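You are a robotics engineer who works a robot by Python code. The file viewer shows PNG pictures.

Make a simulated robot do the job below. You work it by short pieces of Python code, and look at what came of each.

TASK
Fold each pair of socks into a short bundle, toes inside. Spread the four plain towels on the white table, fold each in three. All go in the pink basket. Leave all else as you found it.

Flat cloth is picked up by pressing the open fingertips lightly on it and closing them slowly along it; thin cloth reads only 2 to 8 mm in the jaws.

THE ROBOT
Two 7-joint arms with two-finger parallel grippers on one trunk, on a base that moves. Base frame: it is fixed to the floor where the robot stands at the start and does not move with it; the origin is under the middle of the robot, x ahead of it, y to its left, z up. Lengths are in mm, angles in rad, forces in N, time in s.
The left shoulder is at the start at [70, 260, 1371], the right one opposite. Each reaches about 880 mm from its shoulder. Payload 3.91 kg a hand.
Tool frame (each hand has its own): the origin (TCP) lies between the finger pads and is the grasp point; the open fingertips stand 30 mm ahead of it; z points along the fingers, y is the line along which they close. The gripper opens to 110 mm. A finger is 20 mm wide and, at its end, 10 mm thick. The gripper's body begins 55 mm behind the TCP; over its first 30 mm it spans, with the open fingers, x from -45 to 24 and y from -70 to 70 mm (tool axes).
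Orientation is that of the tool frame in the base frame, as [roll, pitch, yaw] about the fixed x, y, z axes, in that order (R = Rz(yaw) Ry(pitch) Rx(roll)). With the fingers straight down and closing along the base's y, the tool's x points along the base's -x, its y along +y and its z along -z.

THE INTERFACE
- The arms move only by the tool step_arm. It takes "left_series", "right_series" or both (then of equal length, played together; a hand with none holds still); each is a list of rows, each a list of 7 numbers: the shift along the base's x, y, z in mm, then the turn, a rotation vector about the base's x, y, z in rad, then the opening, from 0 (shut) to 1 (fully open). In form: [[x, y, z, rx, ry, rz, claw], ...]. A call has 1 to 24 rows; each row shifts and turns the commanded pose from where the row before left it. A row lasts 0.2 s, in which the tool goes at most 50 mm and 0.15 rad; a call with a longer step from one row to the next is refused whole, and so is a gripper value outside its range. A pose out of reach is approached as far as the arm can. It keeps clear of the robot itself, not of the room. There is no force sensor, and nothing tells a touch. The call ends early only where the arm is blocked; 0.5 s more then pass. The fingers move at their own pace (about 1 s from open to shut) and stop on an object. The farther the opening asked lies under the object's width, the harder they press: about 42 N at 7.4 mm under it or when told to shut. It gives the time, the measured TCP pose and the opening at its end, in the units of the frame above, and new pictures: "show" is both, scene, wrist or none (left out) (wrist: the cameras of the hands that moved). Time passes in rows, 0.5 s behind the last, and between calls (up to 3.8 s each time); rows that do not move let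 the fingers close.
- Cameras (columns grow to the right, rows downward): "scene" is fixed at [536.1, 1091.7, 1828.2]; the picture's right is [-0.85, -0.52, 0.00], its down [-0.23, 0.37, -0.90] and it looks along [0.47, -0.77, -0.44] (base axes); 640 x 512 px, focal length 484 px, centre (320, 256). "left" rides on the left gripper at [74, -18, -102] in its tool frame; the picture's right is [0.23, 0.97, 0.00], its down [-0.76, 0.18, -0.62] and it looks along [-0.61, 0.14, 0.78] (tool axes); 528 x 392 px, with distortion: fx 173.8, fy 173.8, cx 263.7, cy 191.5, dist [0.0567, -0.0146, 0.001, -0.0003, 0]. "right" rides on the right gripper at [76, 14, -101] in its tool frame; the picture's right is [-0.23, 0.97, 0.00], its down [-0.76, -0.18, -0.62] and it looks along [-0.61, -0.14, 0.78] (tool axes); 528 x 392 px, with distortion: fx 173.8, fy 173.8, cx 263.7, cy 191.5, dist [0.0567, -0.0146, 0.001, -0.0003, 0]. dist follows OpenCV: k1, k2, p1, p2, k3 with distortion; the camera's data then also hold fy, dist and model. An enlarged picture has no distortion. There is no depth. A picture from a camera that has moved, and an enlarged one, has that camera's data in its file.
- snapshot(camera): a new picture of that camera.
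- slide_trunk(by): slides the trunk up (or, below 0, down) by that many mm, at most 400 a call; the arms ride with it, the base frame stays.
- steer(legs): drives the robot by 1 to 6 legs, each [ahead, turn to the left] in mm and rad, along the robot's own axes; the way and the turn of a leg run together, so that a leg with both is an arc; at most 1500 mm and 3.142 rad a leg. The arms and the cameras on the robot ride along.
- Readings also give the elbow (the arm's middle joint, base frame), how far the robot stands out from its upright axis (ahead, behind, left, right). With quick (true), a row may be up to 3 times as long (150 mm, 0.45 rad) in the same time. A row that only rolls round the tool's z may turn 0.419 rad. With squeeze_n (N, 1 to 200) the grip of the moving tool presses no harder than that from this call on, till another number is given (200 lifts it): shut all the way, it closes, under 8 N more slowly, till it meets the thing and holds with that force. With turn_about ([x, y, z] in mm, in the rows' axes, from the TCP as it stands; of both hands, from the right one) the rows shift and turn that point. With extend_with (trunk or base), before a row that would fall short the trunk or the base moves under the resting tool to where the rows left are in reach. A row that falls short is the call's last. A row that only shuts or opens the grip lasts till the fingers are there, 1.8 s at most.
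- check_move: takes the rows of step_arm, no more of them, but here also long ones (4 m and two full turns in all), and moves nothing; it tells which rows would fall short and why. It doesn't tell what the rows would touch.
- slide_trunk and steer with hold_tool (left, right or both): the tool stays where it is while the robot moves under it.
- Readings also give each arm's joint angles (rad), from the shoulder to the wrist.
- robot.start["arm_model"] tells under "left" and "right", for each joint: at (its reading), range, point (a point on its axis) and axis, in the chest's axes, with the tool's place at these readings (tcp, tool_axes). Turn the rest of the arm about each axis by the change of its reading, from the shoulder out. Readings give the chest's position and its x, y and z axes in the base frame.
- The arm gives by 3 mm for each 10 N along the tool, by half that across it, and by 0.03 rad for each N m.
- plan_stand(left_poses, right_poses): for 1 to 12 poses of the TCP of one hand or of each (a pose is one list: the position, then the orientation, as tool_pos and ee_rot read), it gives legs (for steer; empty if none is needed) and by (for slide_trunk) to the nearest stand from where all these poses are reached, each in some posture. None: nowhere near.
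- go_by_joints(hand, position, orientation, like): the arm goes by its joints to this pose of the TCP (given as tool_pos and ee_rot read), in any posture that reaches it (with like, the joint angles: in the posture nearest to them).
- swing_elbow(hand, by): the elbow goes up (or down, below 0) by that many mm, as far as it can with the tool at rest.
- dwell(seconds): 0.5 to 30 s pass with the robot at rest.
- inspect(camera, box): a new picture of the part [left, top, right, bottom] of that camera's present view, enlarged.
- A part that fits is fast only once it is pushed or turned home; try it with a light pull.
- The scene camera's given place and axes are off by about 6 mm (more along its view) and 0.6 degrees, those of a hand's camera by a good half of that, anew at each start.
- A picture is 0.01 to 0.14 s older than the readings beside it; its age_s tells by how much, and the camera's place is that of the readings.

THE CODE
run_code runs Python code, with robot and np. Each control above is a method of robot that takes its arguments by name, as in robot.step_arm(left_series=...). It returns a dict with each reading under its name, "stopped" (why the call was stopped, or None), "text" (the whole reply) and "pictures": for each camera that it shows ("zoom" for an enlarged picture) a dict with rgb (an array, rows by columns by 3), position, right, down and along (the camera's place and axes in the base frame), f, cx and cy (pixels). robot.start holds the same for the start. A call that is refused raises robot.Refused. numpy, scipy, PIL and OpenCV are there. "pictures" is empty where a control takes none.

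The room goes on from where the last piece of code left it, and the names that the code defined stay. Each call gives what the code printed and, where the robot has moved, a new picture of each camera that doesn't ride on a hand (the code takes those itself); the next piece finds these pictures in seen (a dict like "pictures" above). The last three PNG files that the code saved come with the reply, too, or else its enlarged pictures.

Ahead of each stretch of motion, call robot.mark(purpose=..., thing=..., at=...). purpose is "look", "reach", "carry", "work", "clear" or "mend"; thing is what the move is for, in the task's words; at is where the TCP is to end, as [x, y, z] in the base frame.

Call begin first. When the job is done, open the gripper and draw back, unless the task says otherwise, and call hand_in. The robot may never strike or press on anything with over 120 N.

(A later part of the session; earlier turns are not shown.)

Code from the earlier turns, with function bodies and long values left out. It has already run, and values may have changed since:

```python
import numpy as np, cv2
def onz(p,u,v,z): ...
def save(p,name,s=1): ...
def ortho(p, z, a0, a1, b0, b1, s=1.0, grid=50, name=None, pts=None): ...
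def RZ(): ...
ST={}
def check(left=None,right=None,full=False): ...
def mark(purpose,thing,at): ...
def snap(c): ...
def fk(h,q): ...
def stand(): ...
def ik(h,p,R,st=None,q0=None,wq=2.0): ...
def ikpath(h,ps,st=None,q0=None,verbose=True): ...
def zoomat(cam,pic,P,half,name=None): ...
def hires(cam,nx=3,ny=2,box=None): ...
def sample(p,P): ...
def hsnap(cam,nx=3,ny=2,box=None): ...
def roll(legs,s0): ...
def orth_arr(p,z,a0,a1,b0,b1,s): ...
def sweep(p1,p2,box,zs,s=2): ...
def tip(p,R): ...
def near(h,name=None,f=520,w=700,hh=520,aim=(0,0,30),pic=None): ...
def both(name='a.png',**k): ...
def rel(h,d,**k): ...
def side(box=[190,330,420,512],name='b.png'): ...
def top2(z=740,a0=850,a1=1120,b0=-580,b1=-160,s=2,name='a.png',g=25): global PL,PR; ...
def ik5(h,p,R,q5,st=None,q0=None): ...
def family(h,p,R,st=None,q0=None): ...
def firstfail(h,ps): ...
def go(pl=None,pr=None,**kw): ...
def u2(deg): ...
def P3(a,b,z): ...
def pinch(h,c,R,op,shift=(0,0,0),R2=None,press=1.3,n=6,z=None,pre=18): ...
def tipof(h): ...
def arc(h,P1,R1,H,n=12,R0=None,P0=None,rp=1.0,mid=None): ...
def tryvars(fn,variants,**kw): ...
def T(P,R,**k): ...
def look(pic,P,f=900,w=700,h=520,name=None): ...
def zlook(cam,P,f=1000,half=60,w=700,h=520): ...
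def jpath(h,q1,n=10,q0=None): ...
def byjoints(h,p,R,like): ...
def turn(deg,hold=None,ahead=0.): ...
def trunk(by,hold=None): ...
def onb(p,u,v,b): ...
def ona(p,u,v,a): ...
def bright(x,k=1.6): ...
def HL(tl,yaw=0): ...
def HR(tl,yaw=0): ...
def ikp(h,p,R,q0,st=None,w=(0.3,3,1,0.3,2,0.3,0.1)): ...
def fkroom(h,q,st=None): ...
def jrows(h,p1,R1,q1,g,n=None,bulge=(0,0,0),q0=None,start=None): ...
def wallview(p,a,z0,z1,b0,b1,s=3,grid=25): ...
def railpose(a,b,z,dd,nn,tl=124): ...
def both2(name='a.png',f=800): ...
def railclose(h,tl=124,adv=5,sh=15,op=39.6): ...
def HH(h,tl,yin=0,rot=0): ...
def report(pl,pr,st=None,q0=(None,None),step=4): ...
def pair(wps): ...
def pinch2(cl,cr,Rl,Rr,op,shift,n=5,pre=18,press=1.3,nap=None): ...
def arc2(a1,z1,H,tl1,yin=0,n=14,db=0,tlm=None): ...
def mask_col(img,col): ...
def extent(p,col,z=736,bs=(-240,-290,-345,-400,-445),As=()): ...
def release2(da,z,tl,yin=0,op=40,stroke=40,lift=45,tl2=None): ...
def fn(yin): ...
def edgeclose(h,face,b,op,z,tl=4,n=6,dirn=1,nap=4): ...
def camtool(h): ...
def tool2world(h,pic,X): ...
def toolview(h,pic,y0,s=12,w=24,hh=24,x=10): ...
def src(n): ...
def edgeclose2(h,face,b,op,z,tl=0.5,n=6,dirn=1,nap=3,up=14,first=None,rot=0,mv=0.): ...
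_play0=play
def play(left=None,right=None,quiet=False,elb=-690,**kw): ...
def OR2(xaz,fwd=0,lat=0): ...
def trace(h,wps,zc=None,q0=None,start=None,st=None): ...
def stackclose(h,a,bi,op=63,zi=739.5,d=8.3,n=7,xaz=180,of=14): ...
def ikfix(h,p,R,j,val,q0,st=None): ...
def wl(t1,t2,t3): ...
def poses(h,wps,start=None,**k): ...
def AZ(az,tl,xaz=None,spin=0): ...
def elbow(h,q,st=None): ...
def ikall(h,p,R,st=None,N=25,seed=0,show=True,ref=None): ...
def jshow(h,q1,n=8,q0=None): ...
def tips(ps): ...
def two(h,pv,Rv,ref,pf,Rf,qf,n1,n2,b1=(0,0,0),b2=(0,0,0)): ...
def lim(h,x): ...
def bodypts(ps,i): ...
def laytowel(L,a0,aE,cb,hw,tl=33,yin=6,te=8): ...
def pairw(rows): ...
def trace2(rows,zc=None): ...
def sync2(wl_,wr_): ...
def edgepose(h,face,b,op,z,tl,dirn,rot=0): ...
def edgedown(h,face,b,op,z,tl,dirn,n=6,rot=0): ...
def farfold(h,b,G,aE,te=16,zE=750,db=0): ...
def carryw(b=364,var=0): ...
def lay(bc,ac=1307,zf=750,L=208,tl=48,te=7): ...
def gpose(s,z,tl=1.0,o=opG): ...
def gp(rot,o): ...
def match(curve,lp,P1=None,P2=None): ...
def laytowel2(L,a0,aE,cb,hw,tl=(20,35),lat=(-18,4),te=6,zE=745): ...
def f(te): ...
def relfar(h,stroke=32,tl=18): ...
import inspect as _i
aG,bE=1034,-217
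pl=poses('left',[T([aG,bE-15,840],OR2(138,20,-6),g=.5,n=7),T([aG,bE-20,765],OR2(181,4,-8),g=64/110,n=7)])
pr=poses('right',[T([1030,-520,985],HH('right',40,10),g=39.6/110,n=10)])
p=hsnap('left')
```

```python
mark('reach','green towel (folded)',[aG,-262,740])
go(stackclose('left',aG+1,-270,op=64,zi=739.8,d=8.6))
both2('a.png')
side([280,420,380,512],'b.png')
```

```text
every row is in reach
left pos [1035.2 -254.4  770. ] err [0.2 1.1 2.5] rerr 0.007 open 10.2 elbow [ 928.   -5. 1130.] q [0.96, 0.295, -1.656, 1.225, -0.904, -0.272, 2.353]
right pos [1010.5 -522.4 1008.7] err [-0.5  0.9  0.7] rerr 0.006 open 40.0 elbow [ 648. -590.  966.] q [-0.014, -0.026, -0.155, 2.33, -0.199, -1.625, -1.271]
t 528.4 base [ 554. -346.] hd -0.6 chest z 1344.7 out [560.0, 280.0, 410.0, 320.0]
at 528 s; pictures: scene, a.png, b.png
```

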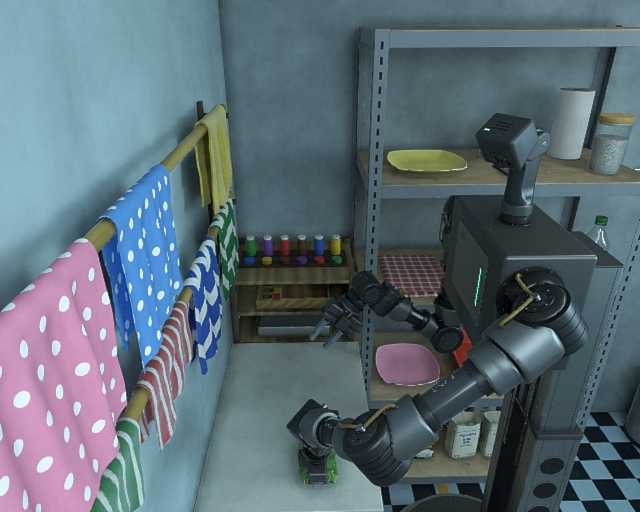

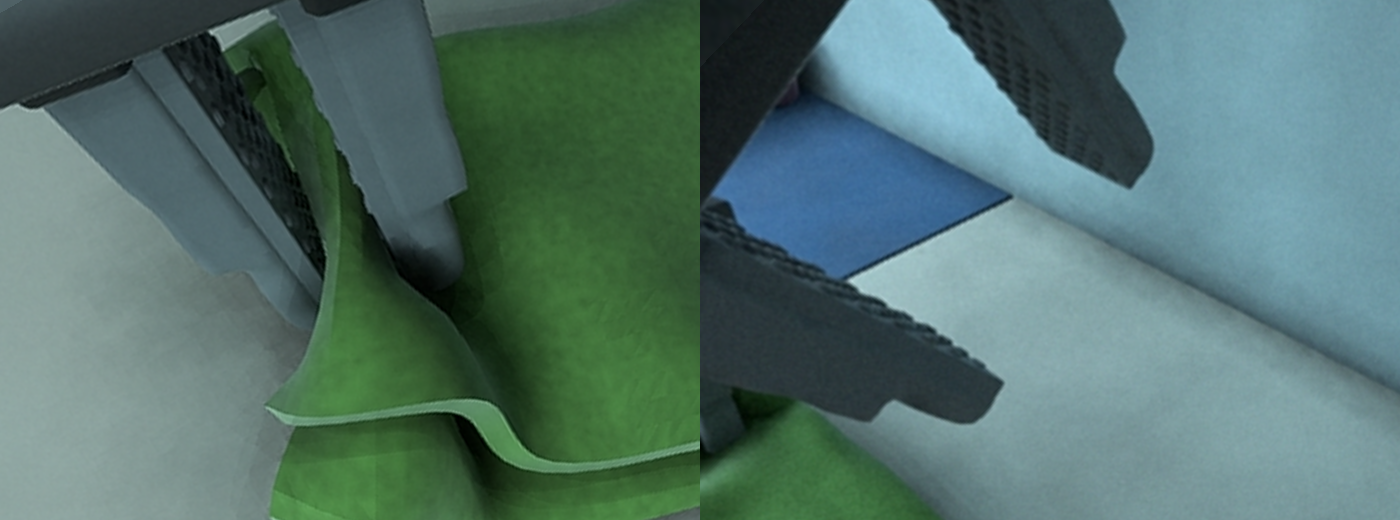

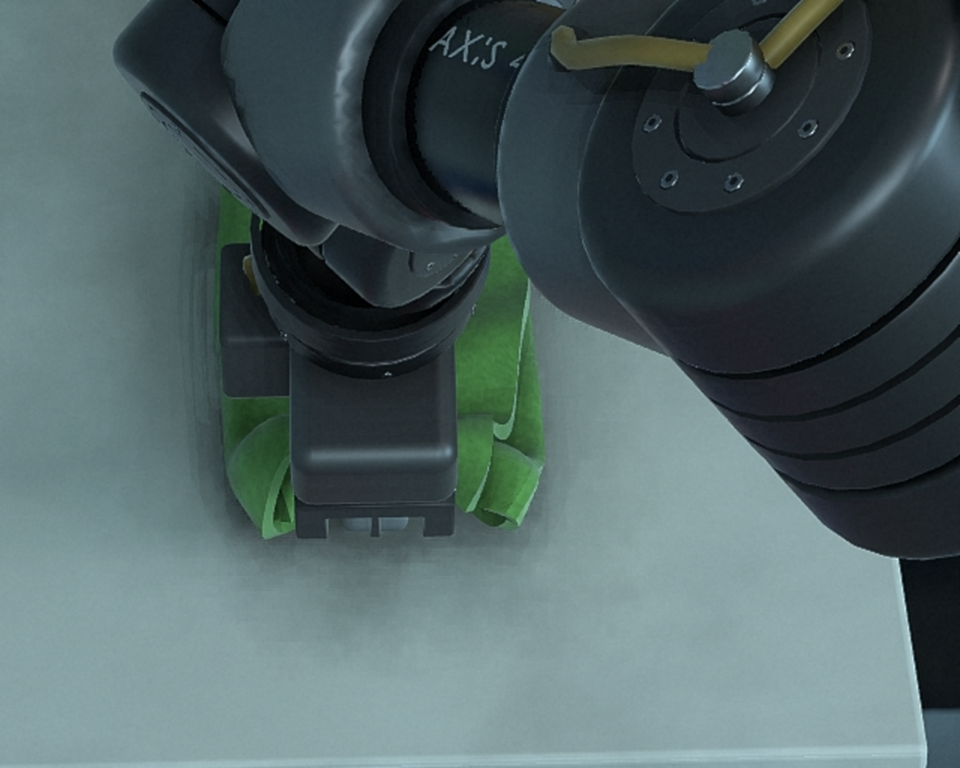

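```python
mark('carry','green towel (folded)',[1098,262,768])
c=tipof('left')
go(poses('left',[T([c[0],c[1]-3,775],OR2(182,4,-15),n=3),T([c[0]+4,c[1]-18,860],OR2(180,14,-16),n=4)]))
both2('a.png',500)
side([250,370,390,512],'b.png')
```

```text
every row is in reach
left pos [1032.1 -272.6  888.4] err [0.1 0.6 0.4] rerr 0.004 open 9.9 elbow [ 940.   35. 1170.] q [1.063, 0.407, -1.571, 1.744, -1.038, -0.618, 2.702]
right pos [1010.8 -522.5 1008.6] err [-0.2  0.8  0.6] rerr 0.006 open 40.0 elbow [ 648. -590.  966.] q [-0.014, -0.026, -0.155, 2.332, -0.199, -1.625, -1.271]
t 530.3 base [ 554. -346.] hd -0.6 chest z 1344.8 out [520.0, 280.0, 440.0, 320.0]
at 530 s; pictures: scene, a.png, b.png
```

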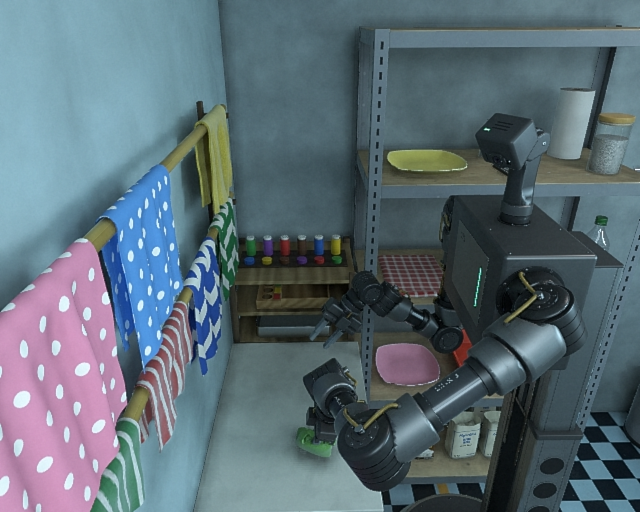

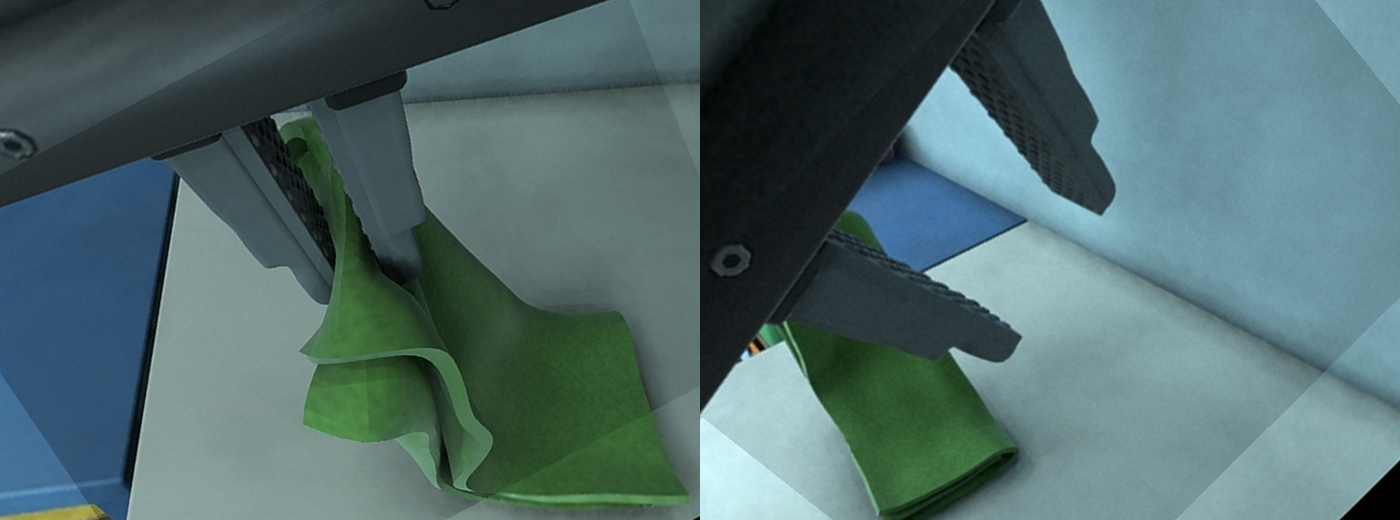

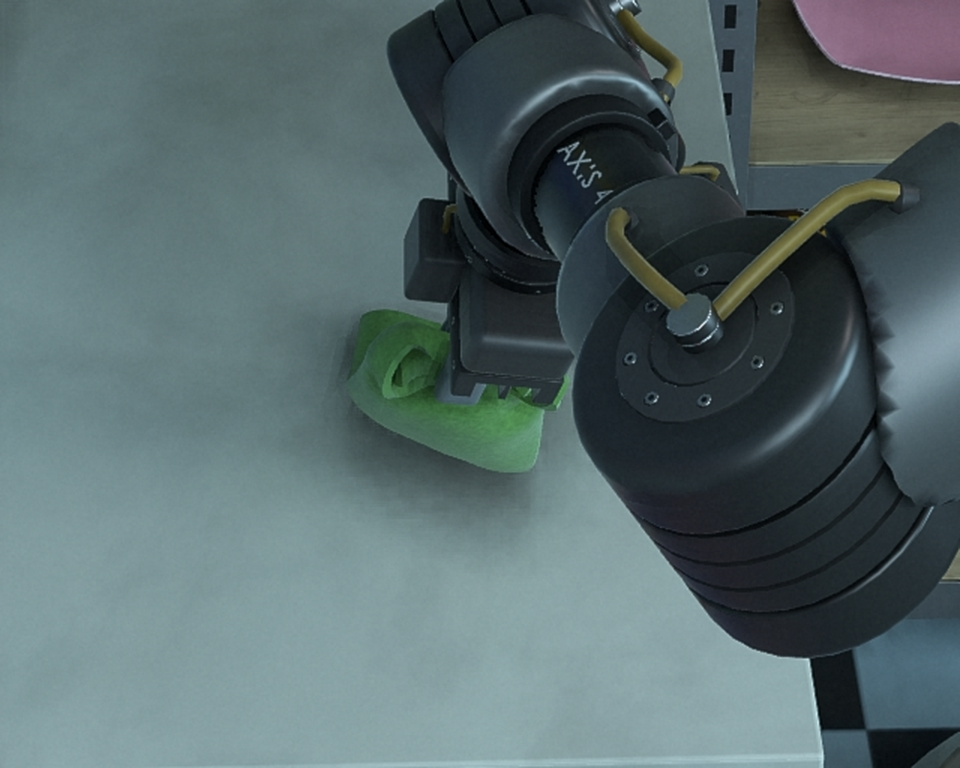

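```python
bc=266
def fn(var):
    w=carryw(bc,var); w[-1]=T([1250,bc,1078],OR2(270,49,0),n=8)
    return poses('left',w),None
for v in (0,1,2):
    pl,_=fn(v); print(v,len(pl)); report(pl,None)
tryvars(fn,[(0,),(1,),(2,)])
p=hsnap('left'); save(p,'a.png',2)
ortho(p,750,1000,1350,90,460,2,25,name='b.png')
```

```text
0 24
left maxerr 0.0 elbow b 33.0 253.0 q2min 0.41 |q5|max 1.25 q6min -0.59 end [ 1.05  1.15 -0.98  1.21 -0.73 -0.16  2.97] [ 793.  248. 1271.]
1 24
left maxerr 37.9 elbow b 0.0 212.0 q2min 0.31 |q5|max 1.44 q6min -1.24 end [ 0.74  0.92 -0.13  1.13 -1.03 -0.48  2.57] [ 809.  212. 1194.]
2 24
left maxerr 0.0 elbow b -70.0 252.0 q2min 0.13 |q5|max 1.44 q6min -0.58 end [ 1.05  1.15 -0.98  1.21 -0.73 -0.16  2.97] [ 793.  248. 1271.]
variant (0,)
left pos [1227.8  266.5 1098.3] err [0.4 0.5 0.6] rerr 0.006 open 9.3 elbow [ 794.  250. 1283.] q [1.141, 1.157, -1.129, 1.21, -0.693, -0.126, 3.021]
right pos [1010.9 -522.1 1008.7] err [-0.1  1.3  0.7] rerr 0.006 open 40.0 elbow [ 648. -590.  967.] q [-0.014, -0.026, -0.155, 2.33, -0.201, -1.623, -1.269]
t 535.6 base [ 554. -346.] hd -0.6 chest z 1345.2 out [700.0, 280.0, 670.0, 320.0]
at 536 s; pictures: scene, a.png, b.png
```

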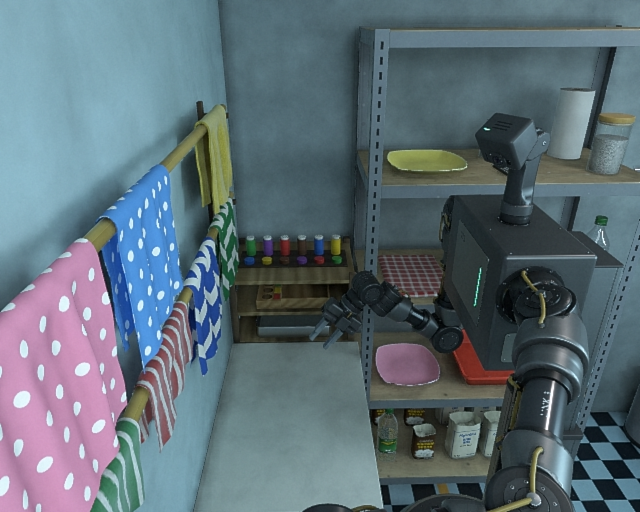

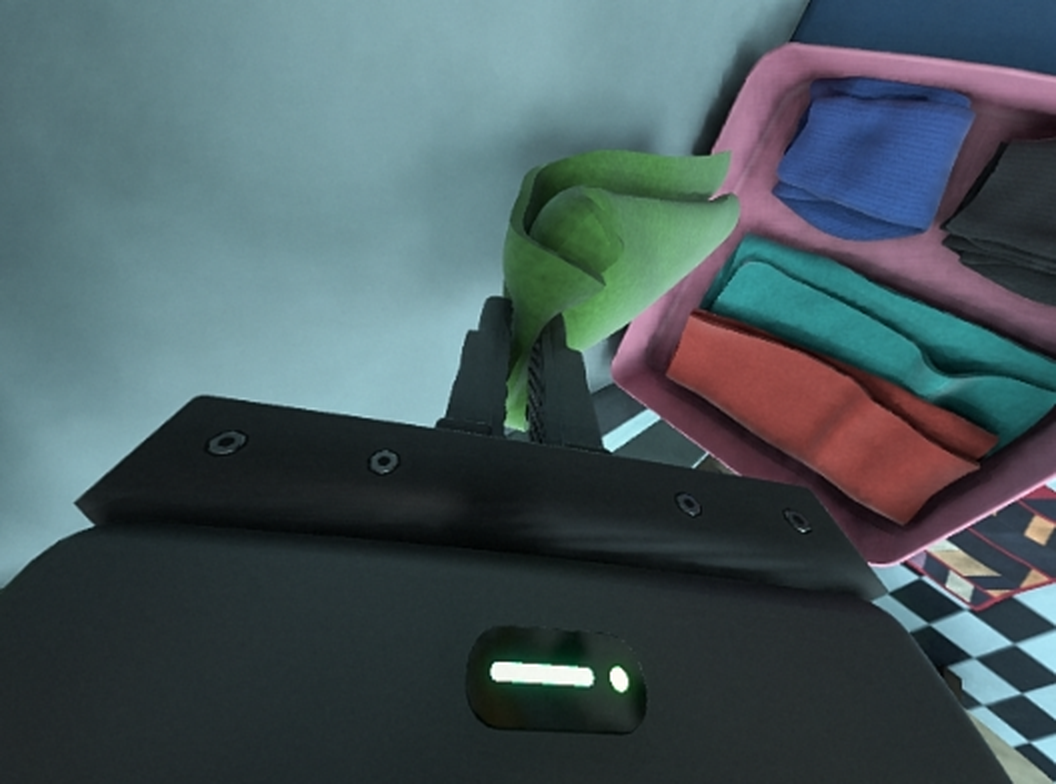

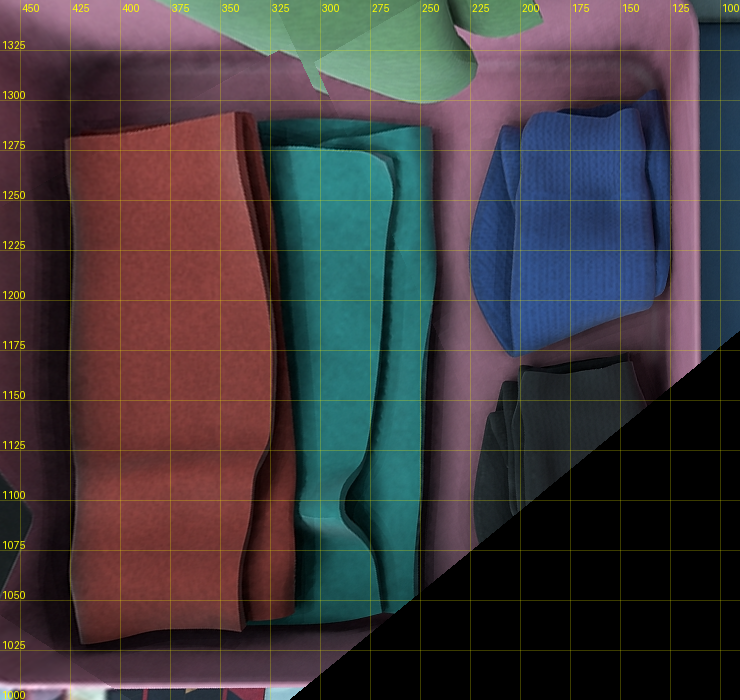

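```python
pr_=hsnap('right')
v=look(pr_,np.array([1250,266,950.]),f=1500)
save(v,'a.png')
pl_=hsnap('left')
v2=look(pl_,np.array([1280,240,900.]),f=600); save(v2,'b.png')
```

```text
at 537 s; pictures: a.png, b.png
```

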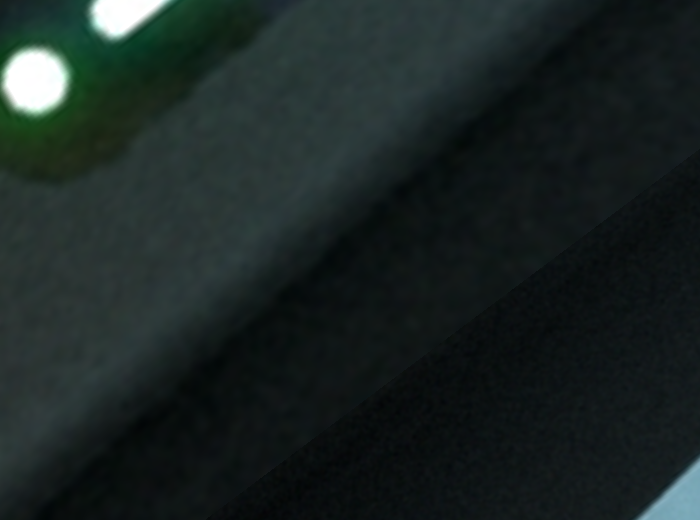

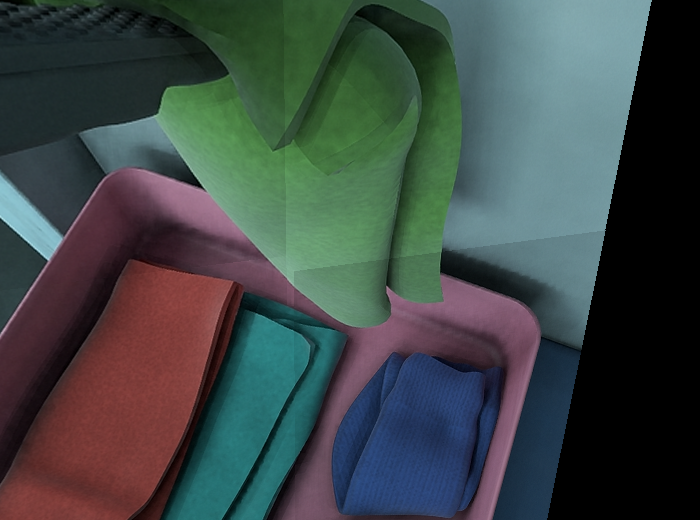

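```python
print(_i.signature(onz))
for px in [(385,320),(442,300),(390,295),(350,325),(300,285),(160,115)]:
    print(px,[np.round(onz(v2,px[0],px[1],z)) for z in (868,850)])
ortho(pl_,868,1200,1350,150,400,3,10,name='a.png')
```

```text
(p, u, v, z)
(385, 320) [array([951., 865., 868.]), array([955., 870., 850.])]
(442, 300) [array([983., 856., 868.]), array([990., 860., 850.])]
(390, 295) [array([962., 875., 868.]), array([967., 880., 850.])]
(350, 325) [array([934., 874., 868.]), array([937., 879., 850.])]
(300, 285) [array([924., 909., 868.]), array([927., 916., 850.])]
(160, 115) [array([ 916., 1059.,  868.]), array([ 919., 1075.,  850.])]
at 537 s; pictures: a.png
```

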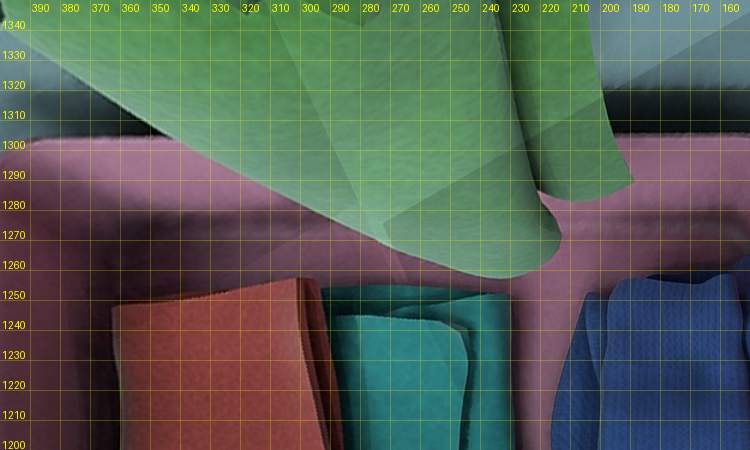

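```python
bc=277
trunk(-88)
w=lay(bc,ac=1305,zf=750)
pl=poses('left',w[:-1]); report(pl,None)
go(pl)
p=hsnap('left'); save(p,'a.png',2)
ortho(p,755,1000,1350,90,460,2,25,name='b.png'); print(tipof('left'))
```

```text
left pos [1227.2  265.8 1011. ] err [0. 0. 0.] rerr 0.000 open 9.3 elbow [ 794.  250. 1192.] q [1.121, 1.154, -1.089, 1.21, -0.707, -0.136, 3.007]
right pos [1010.5 -522.4  921.6] err [0. 0. 0.] rerr 0.000 open 40.0 elbow [ 648. -587.  879.] q [-0.014, -0.037, -0.147, 2.332, -0.211, -1.625, -1.271]
t 539.1 base [ 554. -346.] hd -0.6 chest z 1257.3 out [700.0, 280.0, 670.0, 320.0]
left maxerr 0.0 elbow b 233.0 261.0 q2min 1.07 |q5|max 1.07 q6min -0.2 end [ 0.82  1.07 -0.91  1.01 -1.07 -0.2   2.88] [ 791.  233. 1131.]
every row is in reach
left pos [1093.3  277.8  823.2] err [ 0.5  0.8 -0.7] rerr 0.009 open 9.0 elbow [ 789.  230. 1124.] q [0.784, 1.042, -0.819, 0.99, -1.093, -0.239, 2.841]
right pos [1010.6 -522.3  920.6] err [ 0.1  0.2 -1. ] rerr 0.000 open 40.0 elbow [ 647. -588.  879.] q [-0.016, -0.033, -0.147, 2.33, -0.215, -1.621, -1.265]
t 542.3 base [ 554. -346.] hd -0.6 chest z 1257.5 out [570.0, 280.0, 700.0, 320.0]
[1101.54529905  277.          795.24563169]
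at 542 s; pictures: scene, a.png, b.png
```

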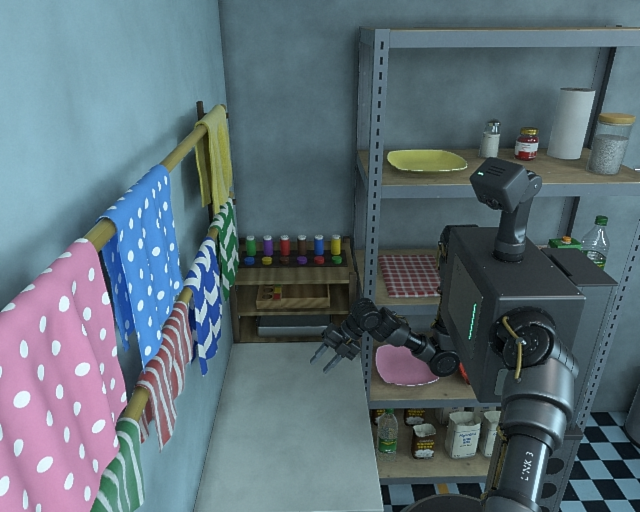

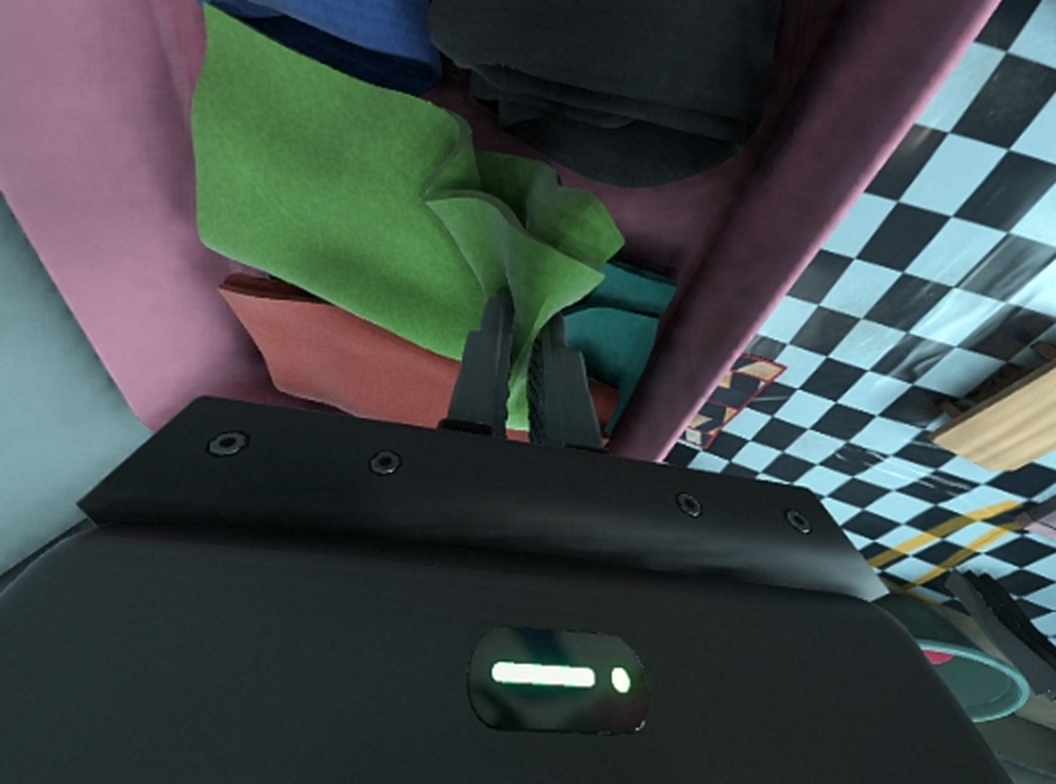

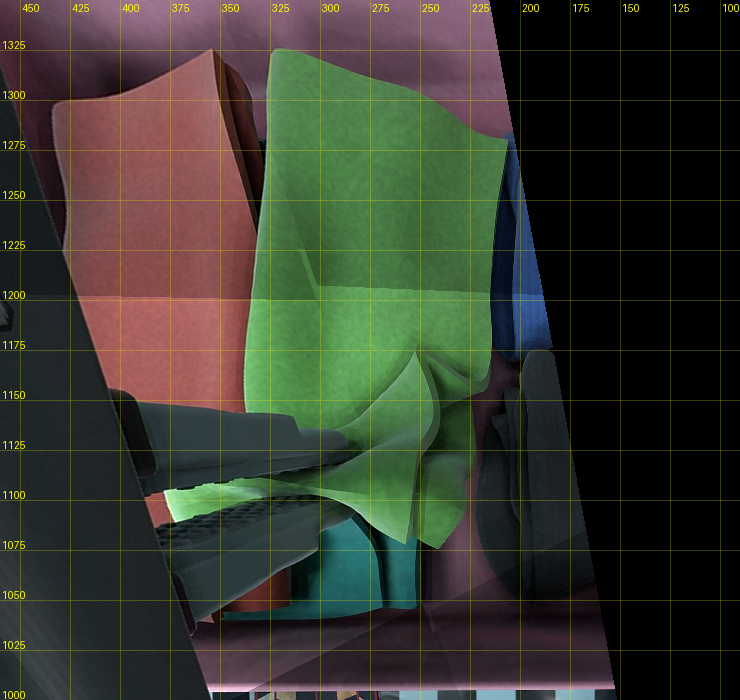

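```python
go(poses('left',[T([1095,bc,770],OR2(270,9,0),n=2),dict(n=1)]))
mark('clear','green towel',[1110,bc,900])
go(poses('left',[T([1092,bc,770],OR2(270,9,0),g=.2,n=2),T([1086,bc,772],OR2(270,9,0),g=.34,n=2),T([1088,bc,810],OR2(270,10,0),n=2),T([1110,bc,905],OR2(270,22,0),n=3)]))
p=hsnap('left'); save(p,'a.png',2)
ortho(p,760,1000,1350,90,460,2,25,name='b.png'); print(tipof('left'))
```

```text
every row is in reach
left pos [1090.6  276.9  799.3] err [ 0.2 -0.1 -0.3] rerr 0.009 open 9.0 elbow [ 833.  202. 1120.] q [0.906, 0.923, -0.906, 0.719, -1.18, -0.262, 2.73]
right pos [1010.5 -522.1  920.6] err [-0.1  0.3 -1. ] rerr 0.000 open 40.0 elbow [ 647. -588.  879.] q [-0.016, -0.033, -0.147, 2.33, -0.215, -1.621, -1.265]
t 543.5 base [ 554. -346.] hd -0.6 chest z 1257.5 out [580.0, 280.0, 700.0, 320.0]
every row is in reach
left pos [1098.9  277.2  932. ] err [ 0.1  0.2 -0.8] rerr 0.008 open 37.8 elbow [ 767.  256. 1170.] q [0.873, 1.18, -0.75, 1.251, -1.248, -0.264, 3.021]
right pos [1010.8 -522.2  920.4] err [ 0.2  0.2 -1.2] rerr 0.002 open 40.0 elbow [ 647. -588.  879.] q [-0.016, -0.033, -0.147, 2.33, -0.215, -1.621, -1.267]
t 545.9 base [ 554. -346.] hd -0.6 chest z 1257.5 out [580.0, 280.0, 700.0, 320.0]
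[1110.  277.  905.]
at 546 s; pictures: scene, a.png, b.png
```

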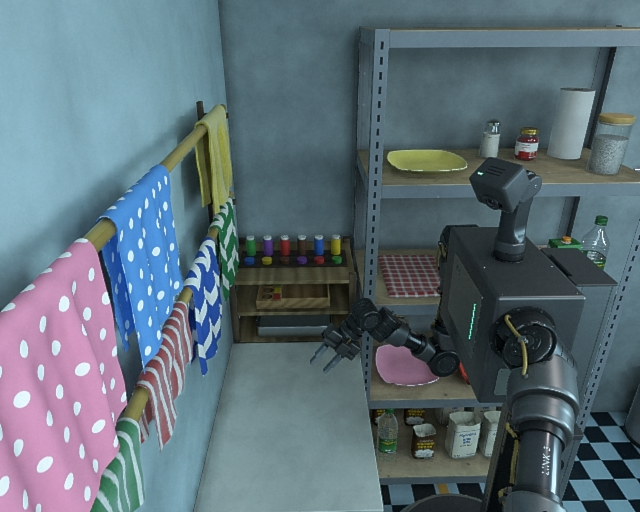

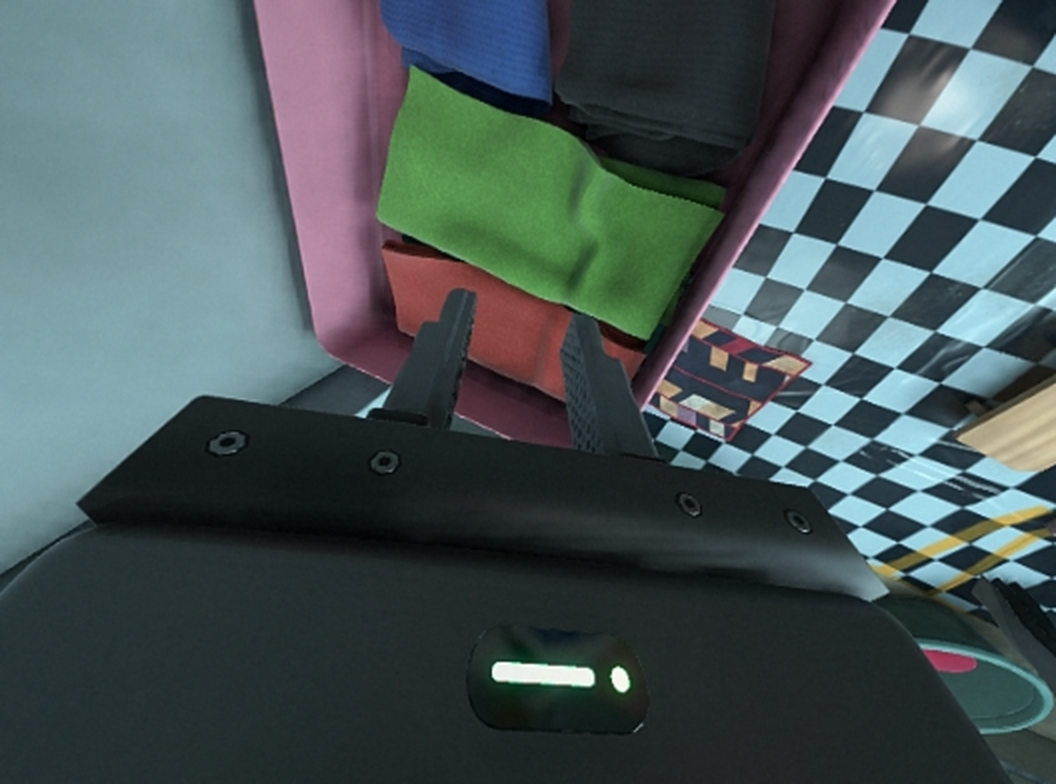

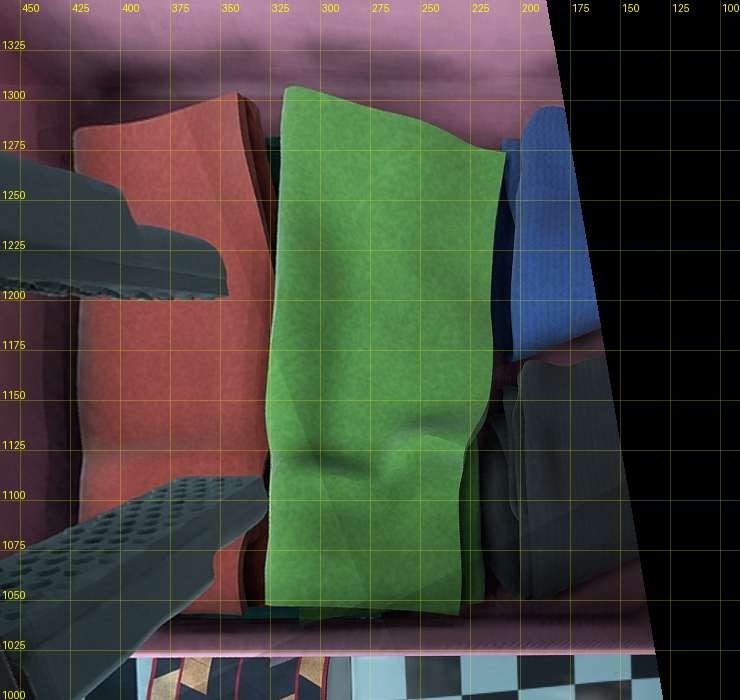

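```python
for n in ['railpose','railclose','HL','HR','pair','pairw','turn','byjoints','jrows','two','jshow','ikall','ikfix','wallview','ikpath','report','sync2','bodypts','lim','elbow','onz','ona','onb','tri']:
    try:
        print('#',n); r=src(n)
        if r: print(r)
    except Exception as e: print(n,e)
ps=robot.inspect(camera='scene',box=[170,85,270,235])['pictures']['zoom']; save(ps,'a.png',1.5)
pr_=hsnap('right'); save(pr_,'b.png',2)
```

```text
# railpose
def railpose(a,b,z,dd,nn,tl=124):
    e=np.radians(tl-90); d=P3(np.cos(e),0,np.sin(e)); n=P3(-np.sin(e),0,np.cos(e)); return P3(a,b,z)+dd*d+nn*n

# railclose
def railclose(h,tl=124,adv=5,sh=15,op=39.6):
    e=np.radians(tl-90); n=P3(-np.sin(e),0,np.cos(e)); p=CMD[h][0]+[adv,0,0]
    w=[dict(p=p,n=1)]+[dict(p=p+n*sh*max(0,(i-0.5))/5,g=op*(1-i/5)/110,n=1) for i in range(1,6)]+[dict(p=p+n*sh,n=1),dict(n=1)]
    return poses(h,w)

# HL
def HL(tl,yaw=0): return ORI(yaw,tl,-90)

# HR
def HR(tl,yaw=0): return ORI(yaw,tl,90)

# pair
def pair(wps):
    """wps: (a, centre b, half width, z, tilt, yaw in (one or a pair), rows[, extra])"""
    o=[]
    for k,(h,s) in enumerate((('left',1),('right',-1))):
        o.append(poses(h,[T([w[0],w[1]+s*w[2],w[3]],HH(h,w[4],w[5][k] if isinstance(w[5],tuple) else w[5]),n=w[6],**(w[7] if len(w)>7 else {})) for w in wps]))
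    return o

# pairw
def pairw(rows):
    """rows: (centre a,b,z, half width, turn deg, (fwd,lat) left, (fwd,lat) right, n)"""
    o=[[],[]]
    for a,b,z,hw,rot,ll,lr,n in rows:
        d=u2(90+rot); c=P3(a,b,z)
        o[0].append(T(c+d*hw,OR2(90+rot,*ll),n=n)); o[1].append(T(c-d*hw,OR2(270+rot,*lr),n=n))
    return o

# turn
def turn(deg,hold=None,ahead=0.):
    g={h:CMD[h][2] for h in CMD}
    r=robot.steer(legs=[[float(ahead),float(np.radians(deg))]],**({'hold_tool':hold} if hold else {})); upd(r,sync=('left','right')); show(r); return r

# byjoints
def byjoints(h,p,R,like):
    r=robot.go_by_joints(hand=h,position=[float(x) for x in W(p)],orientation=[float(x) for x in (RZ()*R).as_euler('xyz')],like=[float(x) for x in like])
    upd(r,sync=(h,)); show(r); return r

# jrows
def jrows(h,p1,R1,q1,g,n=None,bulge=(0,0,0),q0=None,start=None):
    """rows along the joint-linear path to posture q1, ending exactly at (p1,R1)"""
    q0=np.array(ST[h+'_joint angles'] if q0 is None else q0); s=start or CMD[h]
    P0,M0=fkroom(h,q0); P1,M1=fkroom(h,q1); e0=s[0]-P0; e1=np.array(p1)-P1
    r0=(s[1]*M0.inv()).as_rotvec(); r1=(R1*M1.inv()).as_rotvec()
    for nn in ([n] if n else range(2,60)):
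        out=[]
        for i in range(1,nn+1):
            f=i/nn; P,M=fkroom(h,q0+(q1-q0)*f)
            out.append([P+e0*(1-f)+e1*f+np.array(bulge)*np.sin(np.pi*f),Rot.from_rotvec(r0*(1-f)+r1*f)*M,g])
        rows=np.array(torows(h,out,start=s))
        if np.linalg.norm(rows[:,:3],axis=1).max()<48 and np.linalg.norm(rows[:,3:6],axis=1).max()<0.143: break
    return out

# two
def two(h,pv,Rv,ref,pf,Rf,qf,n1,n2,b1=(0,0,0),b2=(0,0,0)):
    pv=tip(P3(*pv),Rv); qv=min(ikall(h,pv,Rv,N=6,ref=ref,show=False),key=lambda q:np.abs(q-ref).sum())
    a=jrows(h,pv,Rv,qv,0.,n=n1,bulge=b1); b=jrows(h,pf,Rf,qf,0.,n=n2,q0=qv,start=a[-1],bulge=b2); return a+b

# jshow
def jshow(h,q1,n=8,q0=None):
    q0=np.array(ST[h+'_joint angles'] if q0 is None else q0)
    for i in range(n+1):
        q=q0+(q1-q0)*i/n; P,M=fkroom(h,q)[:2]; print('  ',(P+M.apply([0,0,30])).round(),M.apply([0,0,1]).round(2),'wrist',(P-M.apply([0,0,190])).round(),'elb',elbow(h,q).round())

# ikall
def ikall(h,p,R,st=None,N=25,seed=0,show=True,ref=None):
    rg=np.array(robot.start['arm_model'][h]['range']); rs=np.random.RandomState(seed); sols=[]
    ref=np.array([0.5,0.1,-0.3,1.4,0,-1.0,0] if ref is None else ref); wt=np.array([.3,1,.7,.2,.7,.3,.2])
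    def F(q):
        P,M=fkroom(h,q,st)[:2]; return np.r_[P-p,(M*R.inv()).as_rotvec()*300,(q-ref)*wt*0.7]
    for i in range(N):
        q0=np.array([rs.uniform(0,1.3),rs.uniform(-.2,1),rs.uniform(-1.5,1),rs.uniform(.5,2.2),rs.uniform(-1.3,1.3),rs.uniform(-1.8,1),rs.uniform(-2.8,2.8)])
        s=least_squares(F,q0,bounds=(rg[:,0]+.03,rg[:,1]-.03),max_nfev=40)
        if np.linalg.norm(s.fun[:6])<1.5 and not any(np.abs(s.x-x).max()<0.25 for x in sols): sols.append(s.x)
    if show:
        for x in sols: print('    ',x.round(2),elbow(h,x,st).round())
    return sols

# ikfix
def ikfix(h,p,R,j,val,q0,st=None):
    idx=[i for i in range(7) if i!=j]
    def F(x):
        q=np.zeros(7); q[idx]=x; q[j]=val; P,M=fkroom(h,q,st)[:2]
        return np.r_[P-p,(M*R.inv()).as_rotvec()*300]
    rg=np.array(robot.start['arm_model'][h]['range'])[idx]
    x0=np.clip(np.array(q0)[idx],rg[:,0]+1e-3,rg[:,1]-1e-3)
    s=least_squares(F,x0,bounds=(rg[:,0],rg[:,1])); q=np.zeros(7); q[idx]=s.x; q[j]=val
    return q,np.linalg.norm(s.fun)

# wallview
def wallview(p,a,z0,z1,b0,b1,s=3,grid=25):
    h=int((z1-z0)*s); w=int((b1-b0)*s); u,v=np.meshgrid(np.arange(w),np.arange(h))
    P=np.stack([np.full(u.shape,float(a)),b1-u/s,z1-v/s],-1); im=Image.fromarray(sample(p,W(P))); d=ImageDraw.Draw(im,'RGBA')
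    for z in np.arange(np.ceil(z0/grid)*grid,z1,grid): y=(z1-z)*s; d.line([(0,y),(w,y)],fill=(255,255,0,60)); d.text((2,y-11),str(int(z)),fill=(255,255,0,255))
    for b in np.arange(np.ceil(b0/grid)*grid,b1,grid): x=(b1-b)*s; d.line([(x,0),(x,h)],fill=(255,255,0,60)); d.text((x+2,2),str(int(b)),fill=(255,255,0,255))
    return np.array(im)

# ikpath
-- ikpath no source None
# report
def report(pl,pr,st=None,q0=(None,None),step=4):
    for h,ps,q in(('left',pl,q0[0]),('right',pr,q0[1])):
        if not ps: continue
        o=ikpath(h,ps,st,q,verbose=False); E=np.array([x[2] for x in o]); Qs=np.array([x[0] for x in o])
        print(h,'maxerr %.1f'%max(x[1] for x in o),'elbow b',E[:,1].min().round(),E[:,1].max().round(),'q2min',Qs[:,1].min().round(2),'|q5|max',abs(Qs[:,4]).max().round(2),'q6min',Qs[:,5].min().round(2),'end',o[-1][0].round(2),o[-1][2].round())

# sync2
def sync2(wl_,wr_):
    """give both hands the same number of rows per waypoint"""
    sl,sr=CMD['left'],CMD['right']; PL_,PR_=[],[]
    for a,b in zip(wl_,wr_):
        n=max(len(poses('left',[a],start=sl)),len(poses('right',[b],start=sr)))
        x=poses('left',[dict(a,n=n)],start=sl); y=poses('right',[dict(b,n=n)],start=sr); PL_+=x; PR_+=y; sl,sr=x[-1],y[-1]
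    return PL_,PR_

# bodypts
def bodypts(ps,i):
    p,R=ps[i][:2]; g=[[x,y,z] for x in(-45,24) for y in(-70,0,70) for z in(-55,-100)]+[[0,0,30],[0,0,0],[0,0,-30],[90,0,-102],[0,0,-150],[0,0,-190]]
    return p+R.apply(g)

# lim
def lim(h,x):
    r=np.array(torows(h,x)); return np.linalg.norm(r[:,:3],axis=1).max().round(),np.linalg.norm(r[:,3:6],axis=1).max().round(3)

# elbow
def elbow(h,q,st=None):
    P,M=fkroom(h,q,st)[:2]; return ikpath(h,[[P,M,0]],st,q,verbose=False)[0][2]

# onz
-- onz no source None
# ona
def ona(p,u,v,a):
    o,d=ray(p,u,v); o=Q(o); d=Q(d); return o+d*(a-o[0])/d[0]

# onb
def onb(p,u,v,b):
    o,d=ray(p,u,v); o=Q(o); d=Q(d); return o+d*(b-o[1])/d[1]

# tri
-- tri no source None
at 546 s; pictures: a.png, b.png
```

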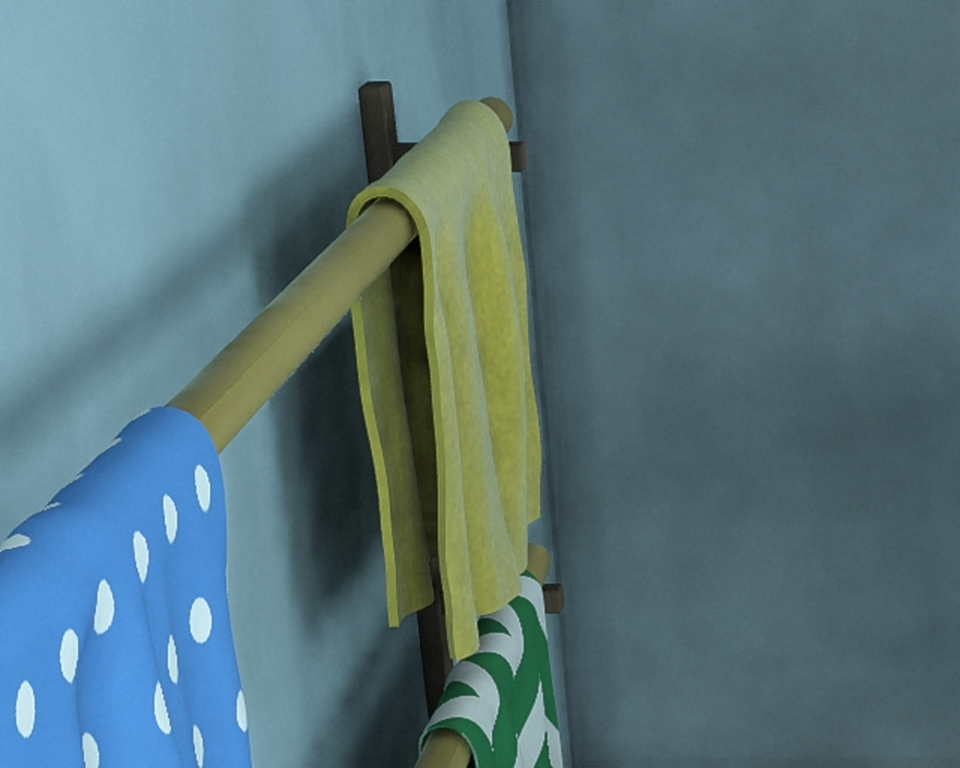

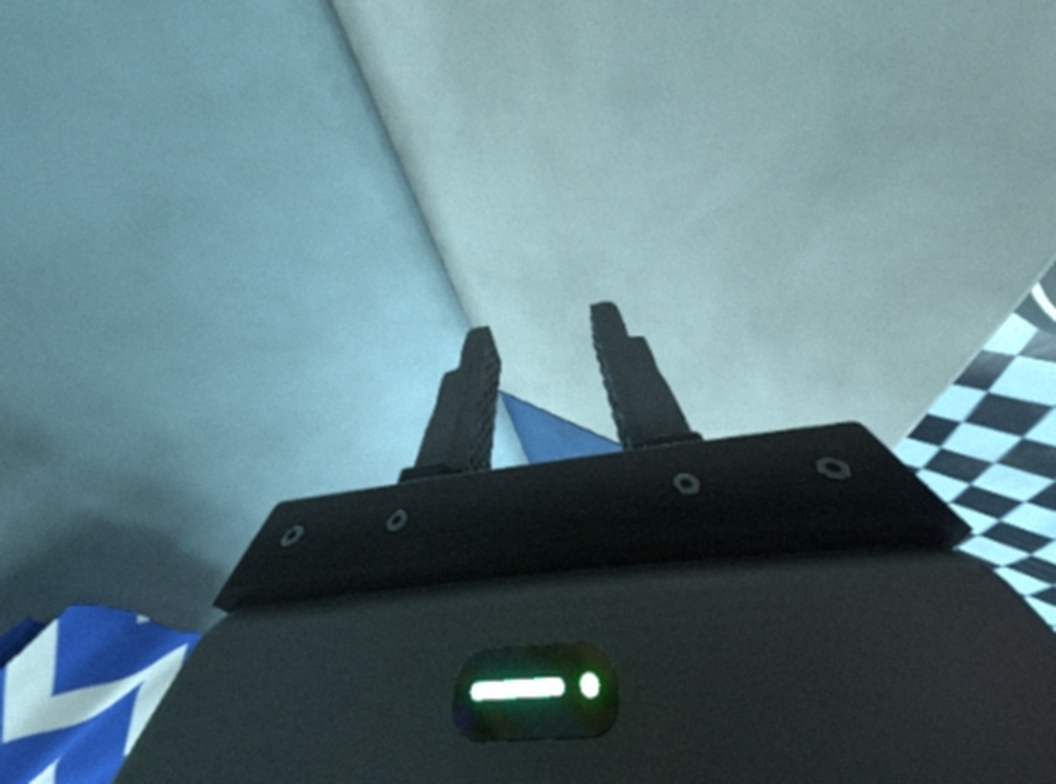

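```python
print([k for k in ST.keys()])
print({k:ST[k] for k in ST if 'chest' in k or 'base' in k})
names=[k for k,v in globals().items() if callable(v) and getattr(v,'__module__',None) in('__main__',None,'builtins') and not k.startswith('_')]
print(names)
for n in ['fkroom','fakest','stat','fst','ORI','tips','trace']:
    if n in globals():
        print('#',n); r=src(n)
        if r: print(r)
for px in [(452,657),(478,652),(480,615),(520,595),(527,524),(540,518)]:
    print(px,[ona(ps,px[0]/1.5,px[1]/1.5,a).round() for a in (1260,1268,1276)])
print(ps['rgb'].shape)
```

```text
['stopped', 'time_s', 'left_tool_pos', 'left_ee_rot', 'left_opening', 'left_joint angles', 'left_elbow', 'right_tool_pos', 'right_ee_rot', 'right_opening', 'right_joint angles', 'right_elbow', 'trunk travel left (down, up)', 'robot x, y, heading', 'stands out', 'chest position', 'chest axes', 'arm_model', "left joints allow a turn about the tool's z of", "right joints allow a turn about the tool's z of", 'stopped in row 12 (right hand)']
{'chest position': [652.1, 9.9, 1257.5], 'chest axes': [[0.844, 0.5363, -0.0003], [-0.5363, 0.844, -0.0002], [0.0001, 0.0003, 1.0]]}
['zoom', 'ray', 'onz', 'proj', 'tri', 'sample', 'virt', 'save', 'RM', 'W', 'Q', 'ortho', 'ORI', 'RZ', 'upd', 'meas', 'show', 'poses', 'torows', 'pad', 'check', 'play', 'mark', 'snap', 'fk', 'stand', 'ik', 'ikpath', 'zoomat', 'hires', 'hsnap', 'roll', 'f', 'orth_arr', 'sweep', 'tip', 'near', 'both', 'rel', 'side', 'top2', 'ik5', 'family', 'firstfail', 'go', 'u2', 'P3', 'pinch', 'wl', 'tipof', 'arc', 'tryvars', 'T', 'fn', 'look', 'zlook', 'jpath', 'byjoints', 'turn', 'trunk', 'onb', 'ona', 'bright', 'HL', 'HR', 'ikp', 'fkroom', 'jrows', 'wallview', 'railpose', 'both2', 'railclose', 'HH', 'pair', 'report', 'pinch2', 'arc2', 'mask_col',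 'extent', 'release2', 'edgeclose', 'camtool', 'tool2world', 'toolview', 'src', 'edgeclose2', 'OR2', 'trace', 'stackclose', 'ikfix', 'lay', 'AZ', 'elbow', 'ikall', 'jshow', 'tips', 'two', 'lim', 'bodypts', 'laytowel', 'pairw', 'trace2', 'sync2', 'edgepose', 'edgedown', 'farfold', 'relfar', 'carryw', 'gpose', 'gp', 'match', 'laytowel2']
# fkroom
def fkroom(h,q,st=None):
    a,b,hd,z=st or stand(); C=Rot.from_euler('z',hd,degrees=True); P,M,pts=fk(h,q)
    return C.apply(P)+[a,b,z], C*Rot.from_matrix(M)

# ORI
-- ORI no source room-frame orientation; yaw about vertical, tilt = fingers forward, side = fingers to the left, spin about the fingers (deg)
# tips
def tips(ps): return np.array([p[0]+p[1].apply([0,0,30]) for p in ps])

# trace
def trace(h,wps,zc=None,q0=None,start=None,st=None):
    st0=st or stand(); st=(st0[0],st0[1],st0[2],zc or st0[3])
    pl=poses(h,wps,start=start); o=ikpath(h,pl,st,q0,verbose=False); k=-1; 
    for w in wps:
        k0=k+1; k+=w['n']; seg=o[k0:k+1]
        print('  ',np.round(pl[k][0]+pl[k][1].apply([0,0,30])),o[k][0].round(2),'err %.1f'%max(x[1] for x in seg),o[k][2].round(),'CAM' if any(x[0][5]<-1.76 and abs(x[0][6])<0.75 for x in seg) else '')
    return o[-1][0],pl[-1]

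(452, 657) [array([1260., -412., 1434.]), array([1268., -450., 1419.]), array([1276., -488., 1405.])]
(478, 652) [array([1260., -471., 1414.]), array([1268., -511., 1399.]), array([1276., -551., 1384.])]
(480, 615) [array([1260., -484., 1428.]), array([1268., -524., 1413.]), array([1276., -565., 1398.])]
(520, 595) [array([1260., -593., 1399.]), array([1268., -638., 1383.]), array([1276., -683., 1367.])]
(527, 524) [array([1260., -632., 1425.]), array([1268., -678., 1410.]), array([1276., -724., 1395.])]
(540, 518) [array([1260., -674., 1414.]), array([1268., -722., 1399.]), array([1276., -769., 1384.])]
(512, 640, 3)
at 546 s; pictures: none, as the robot has not moved
```

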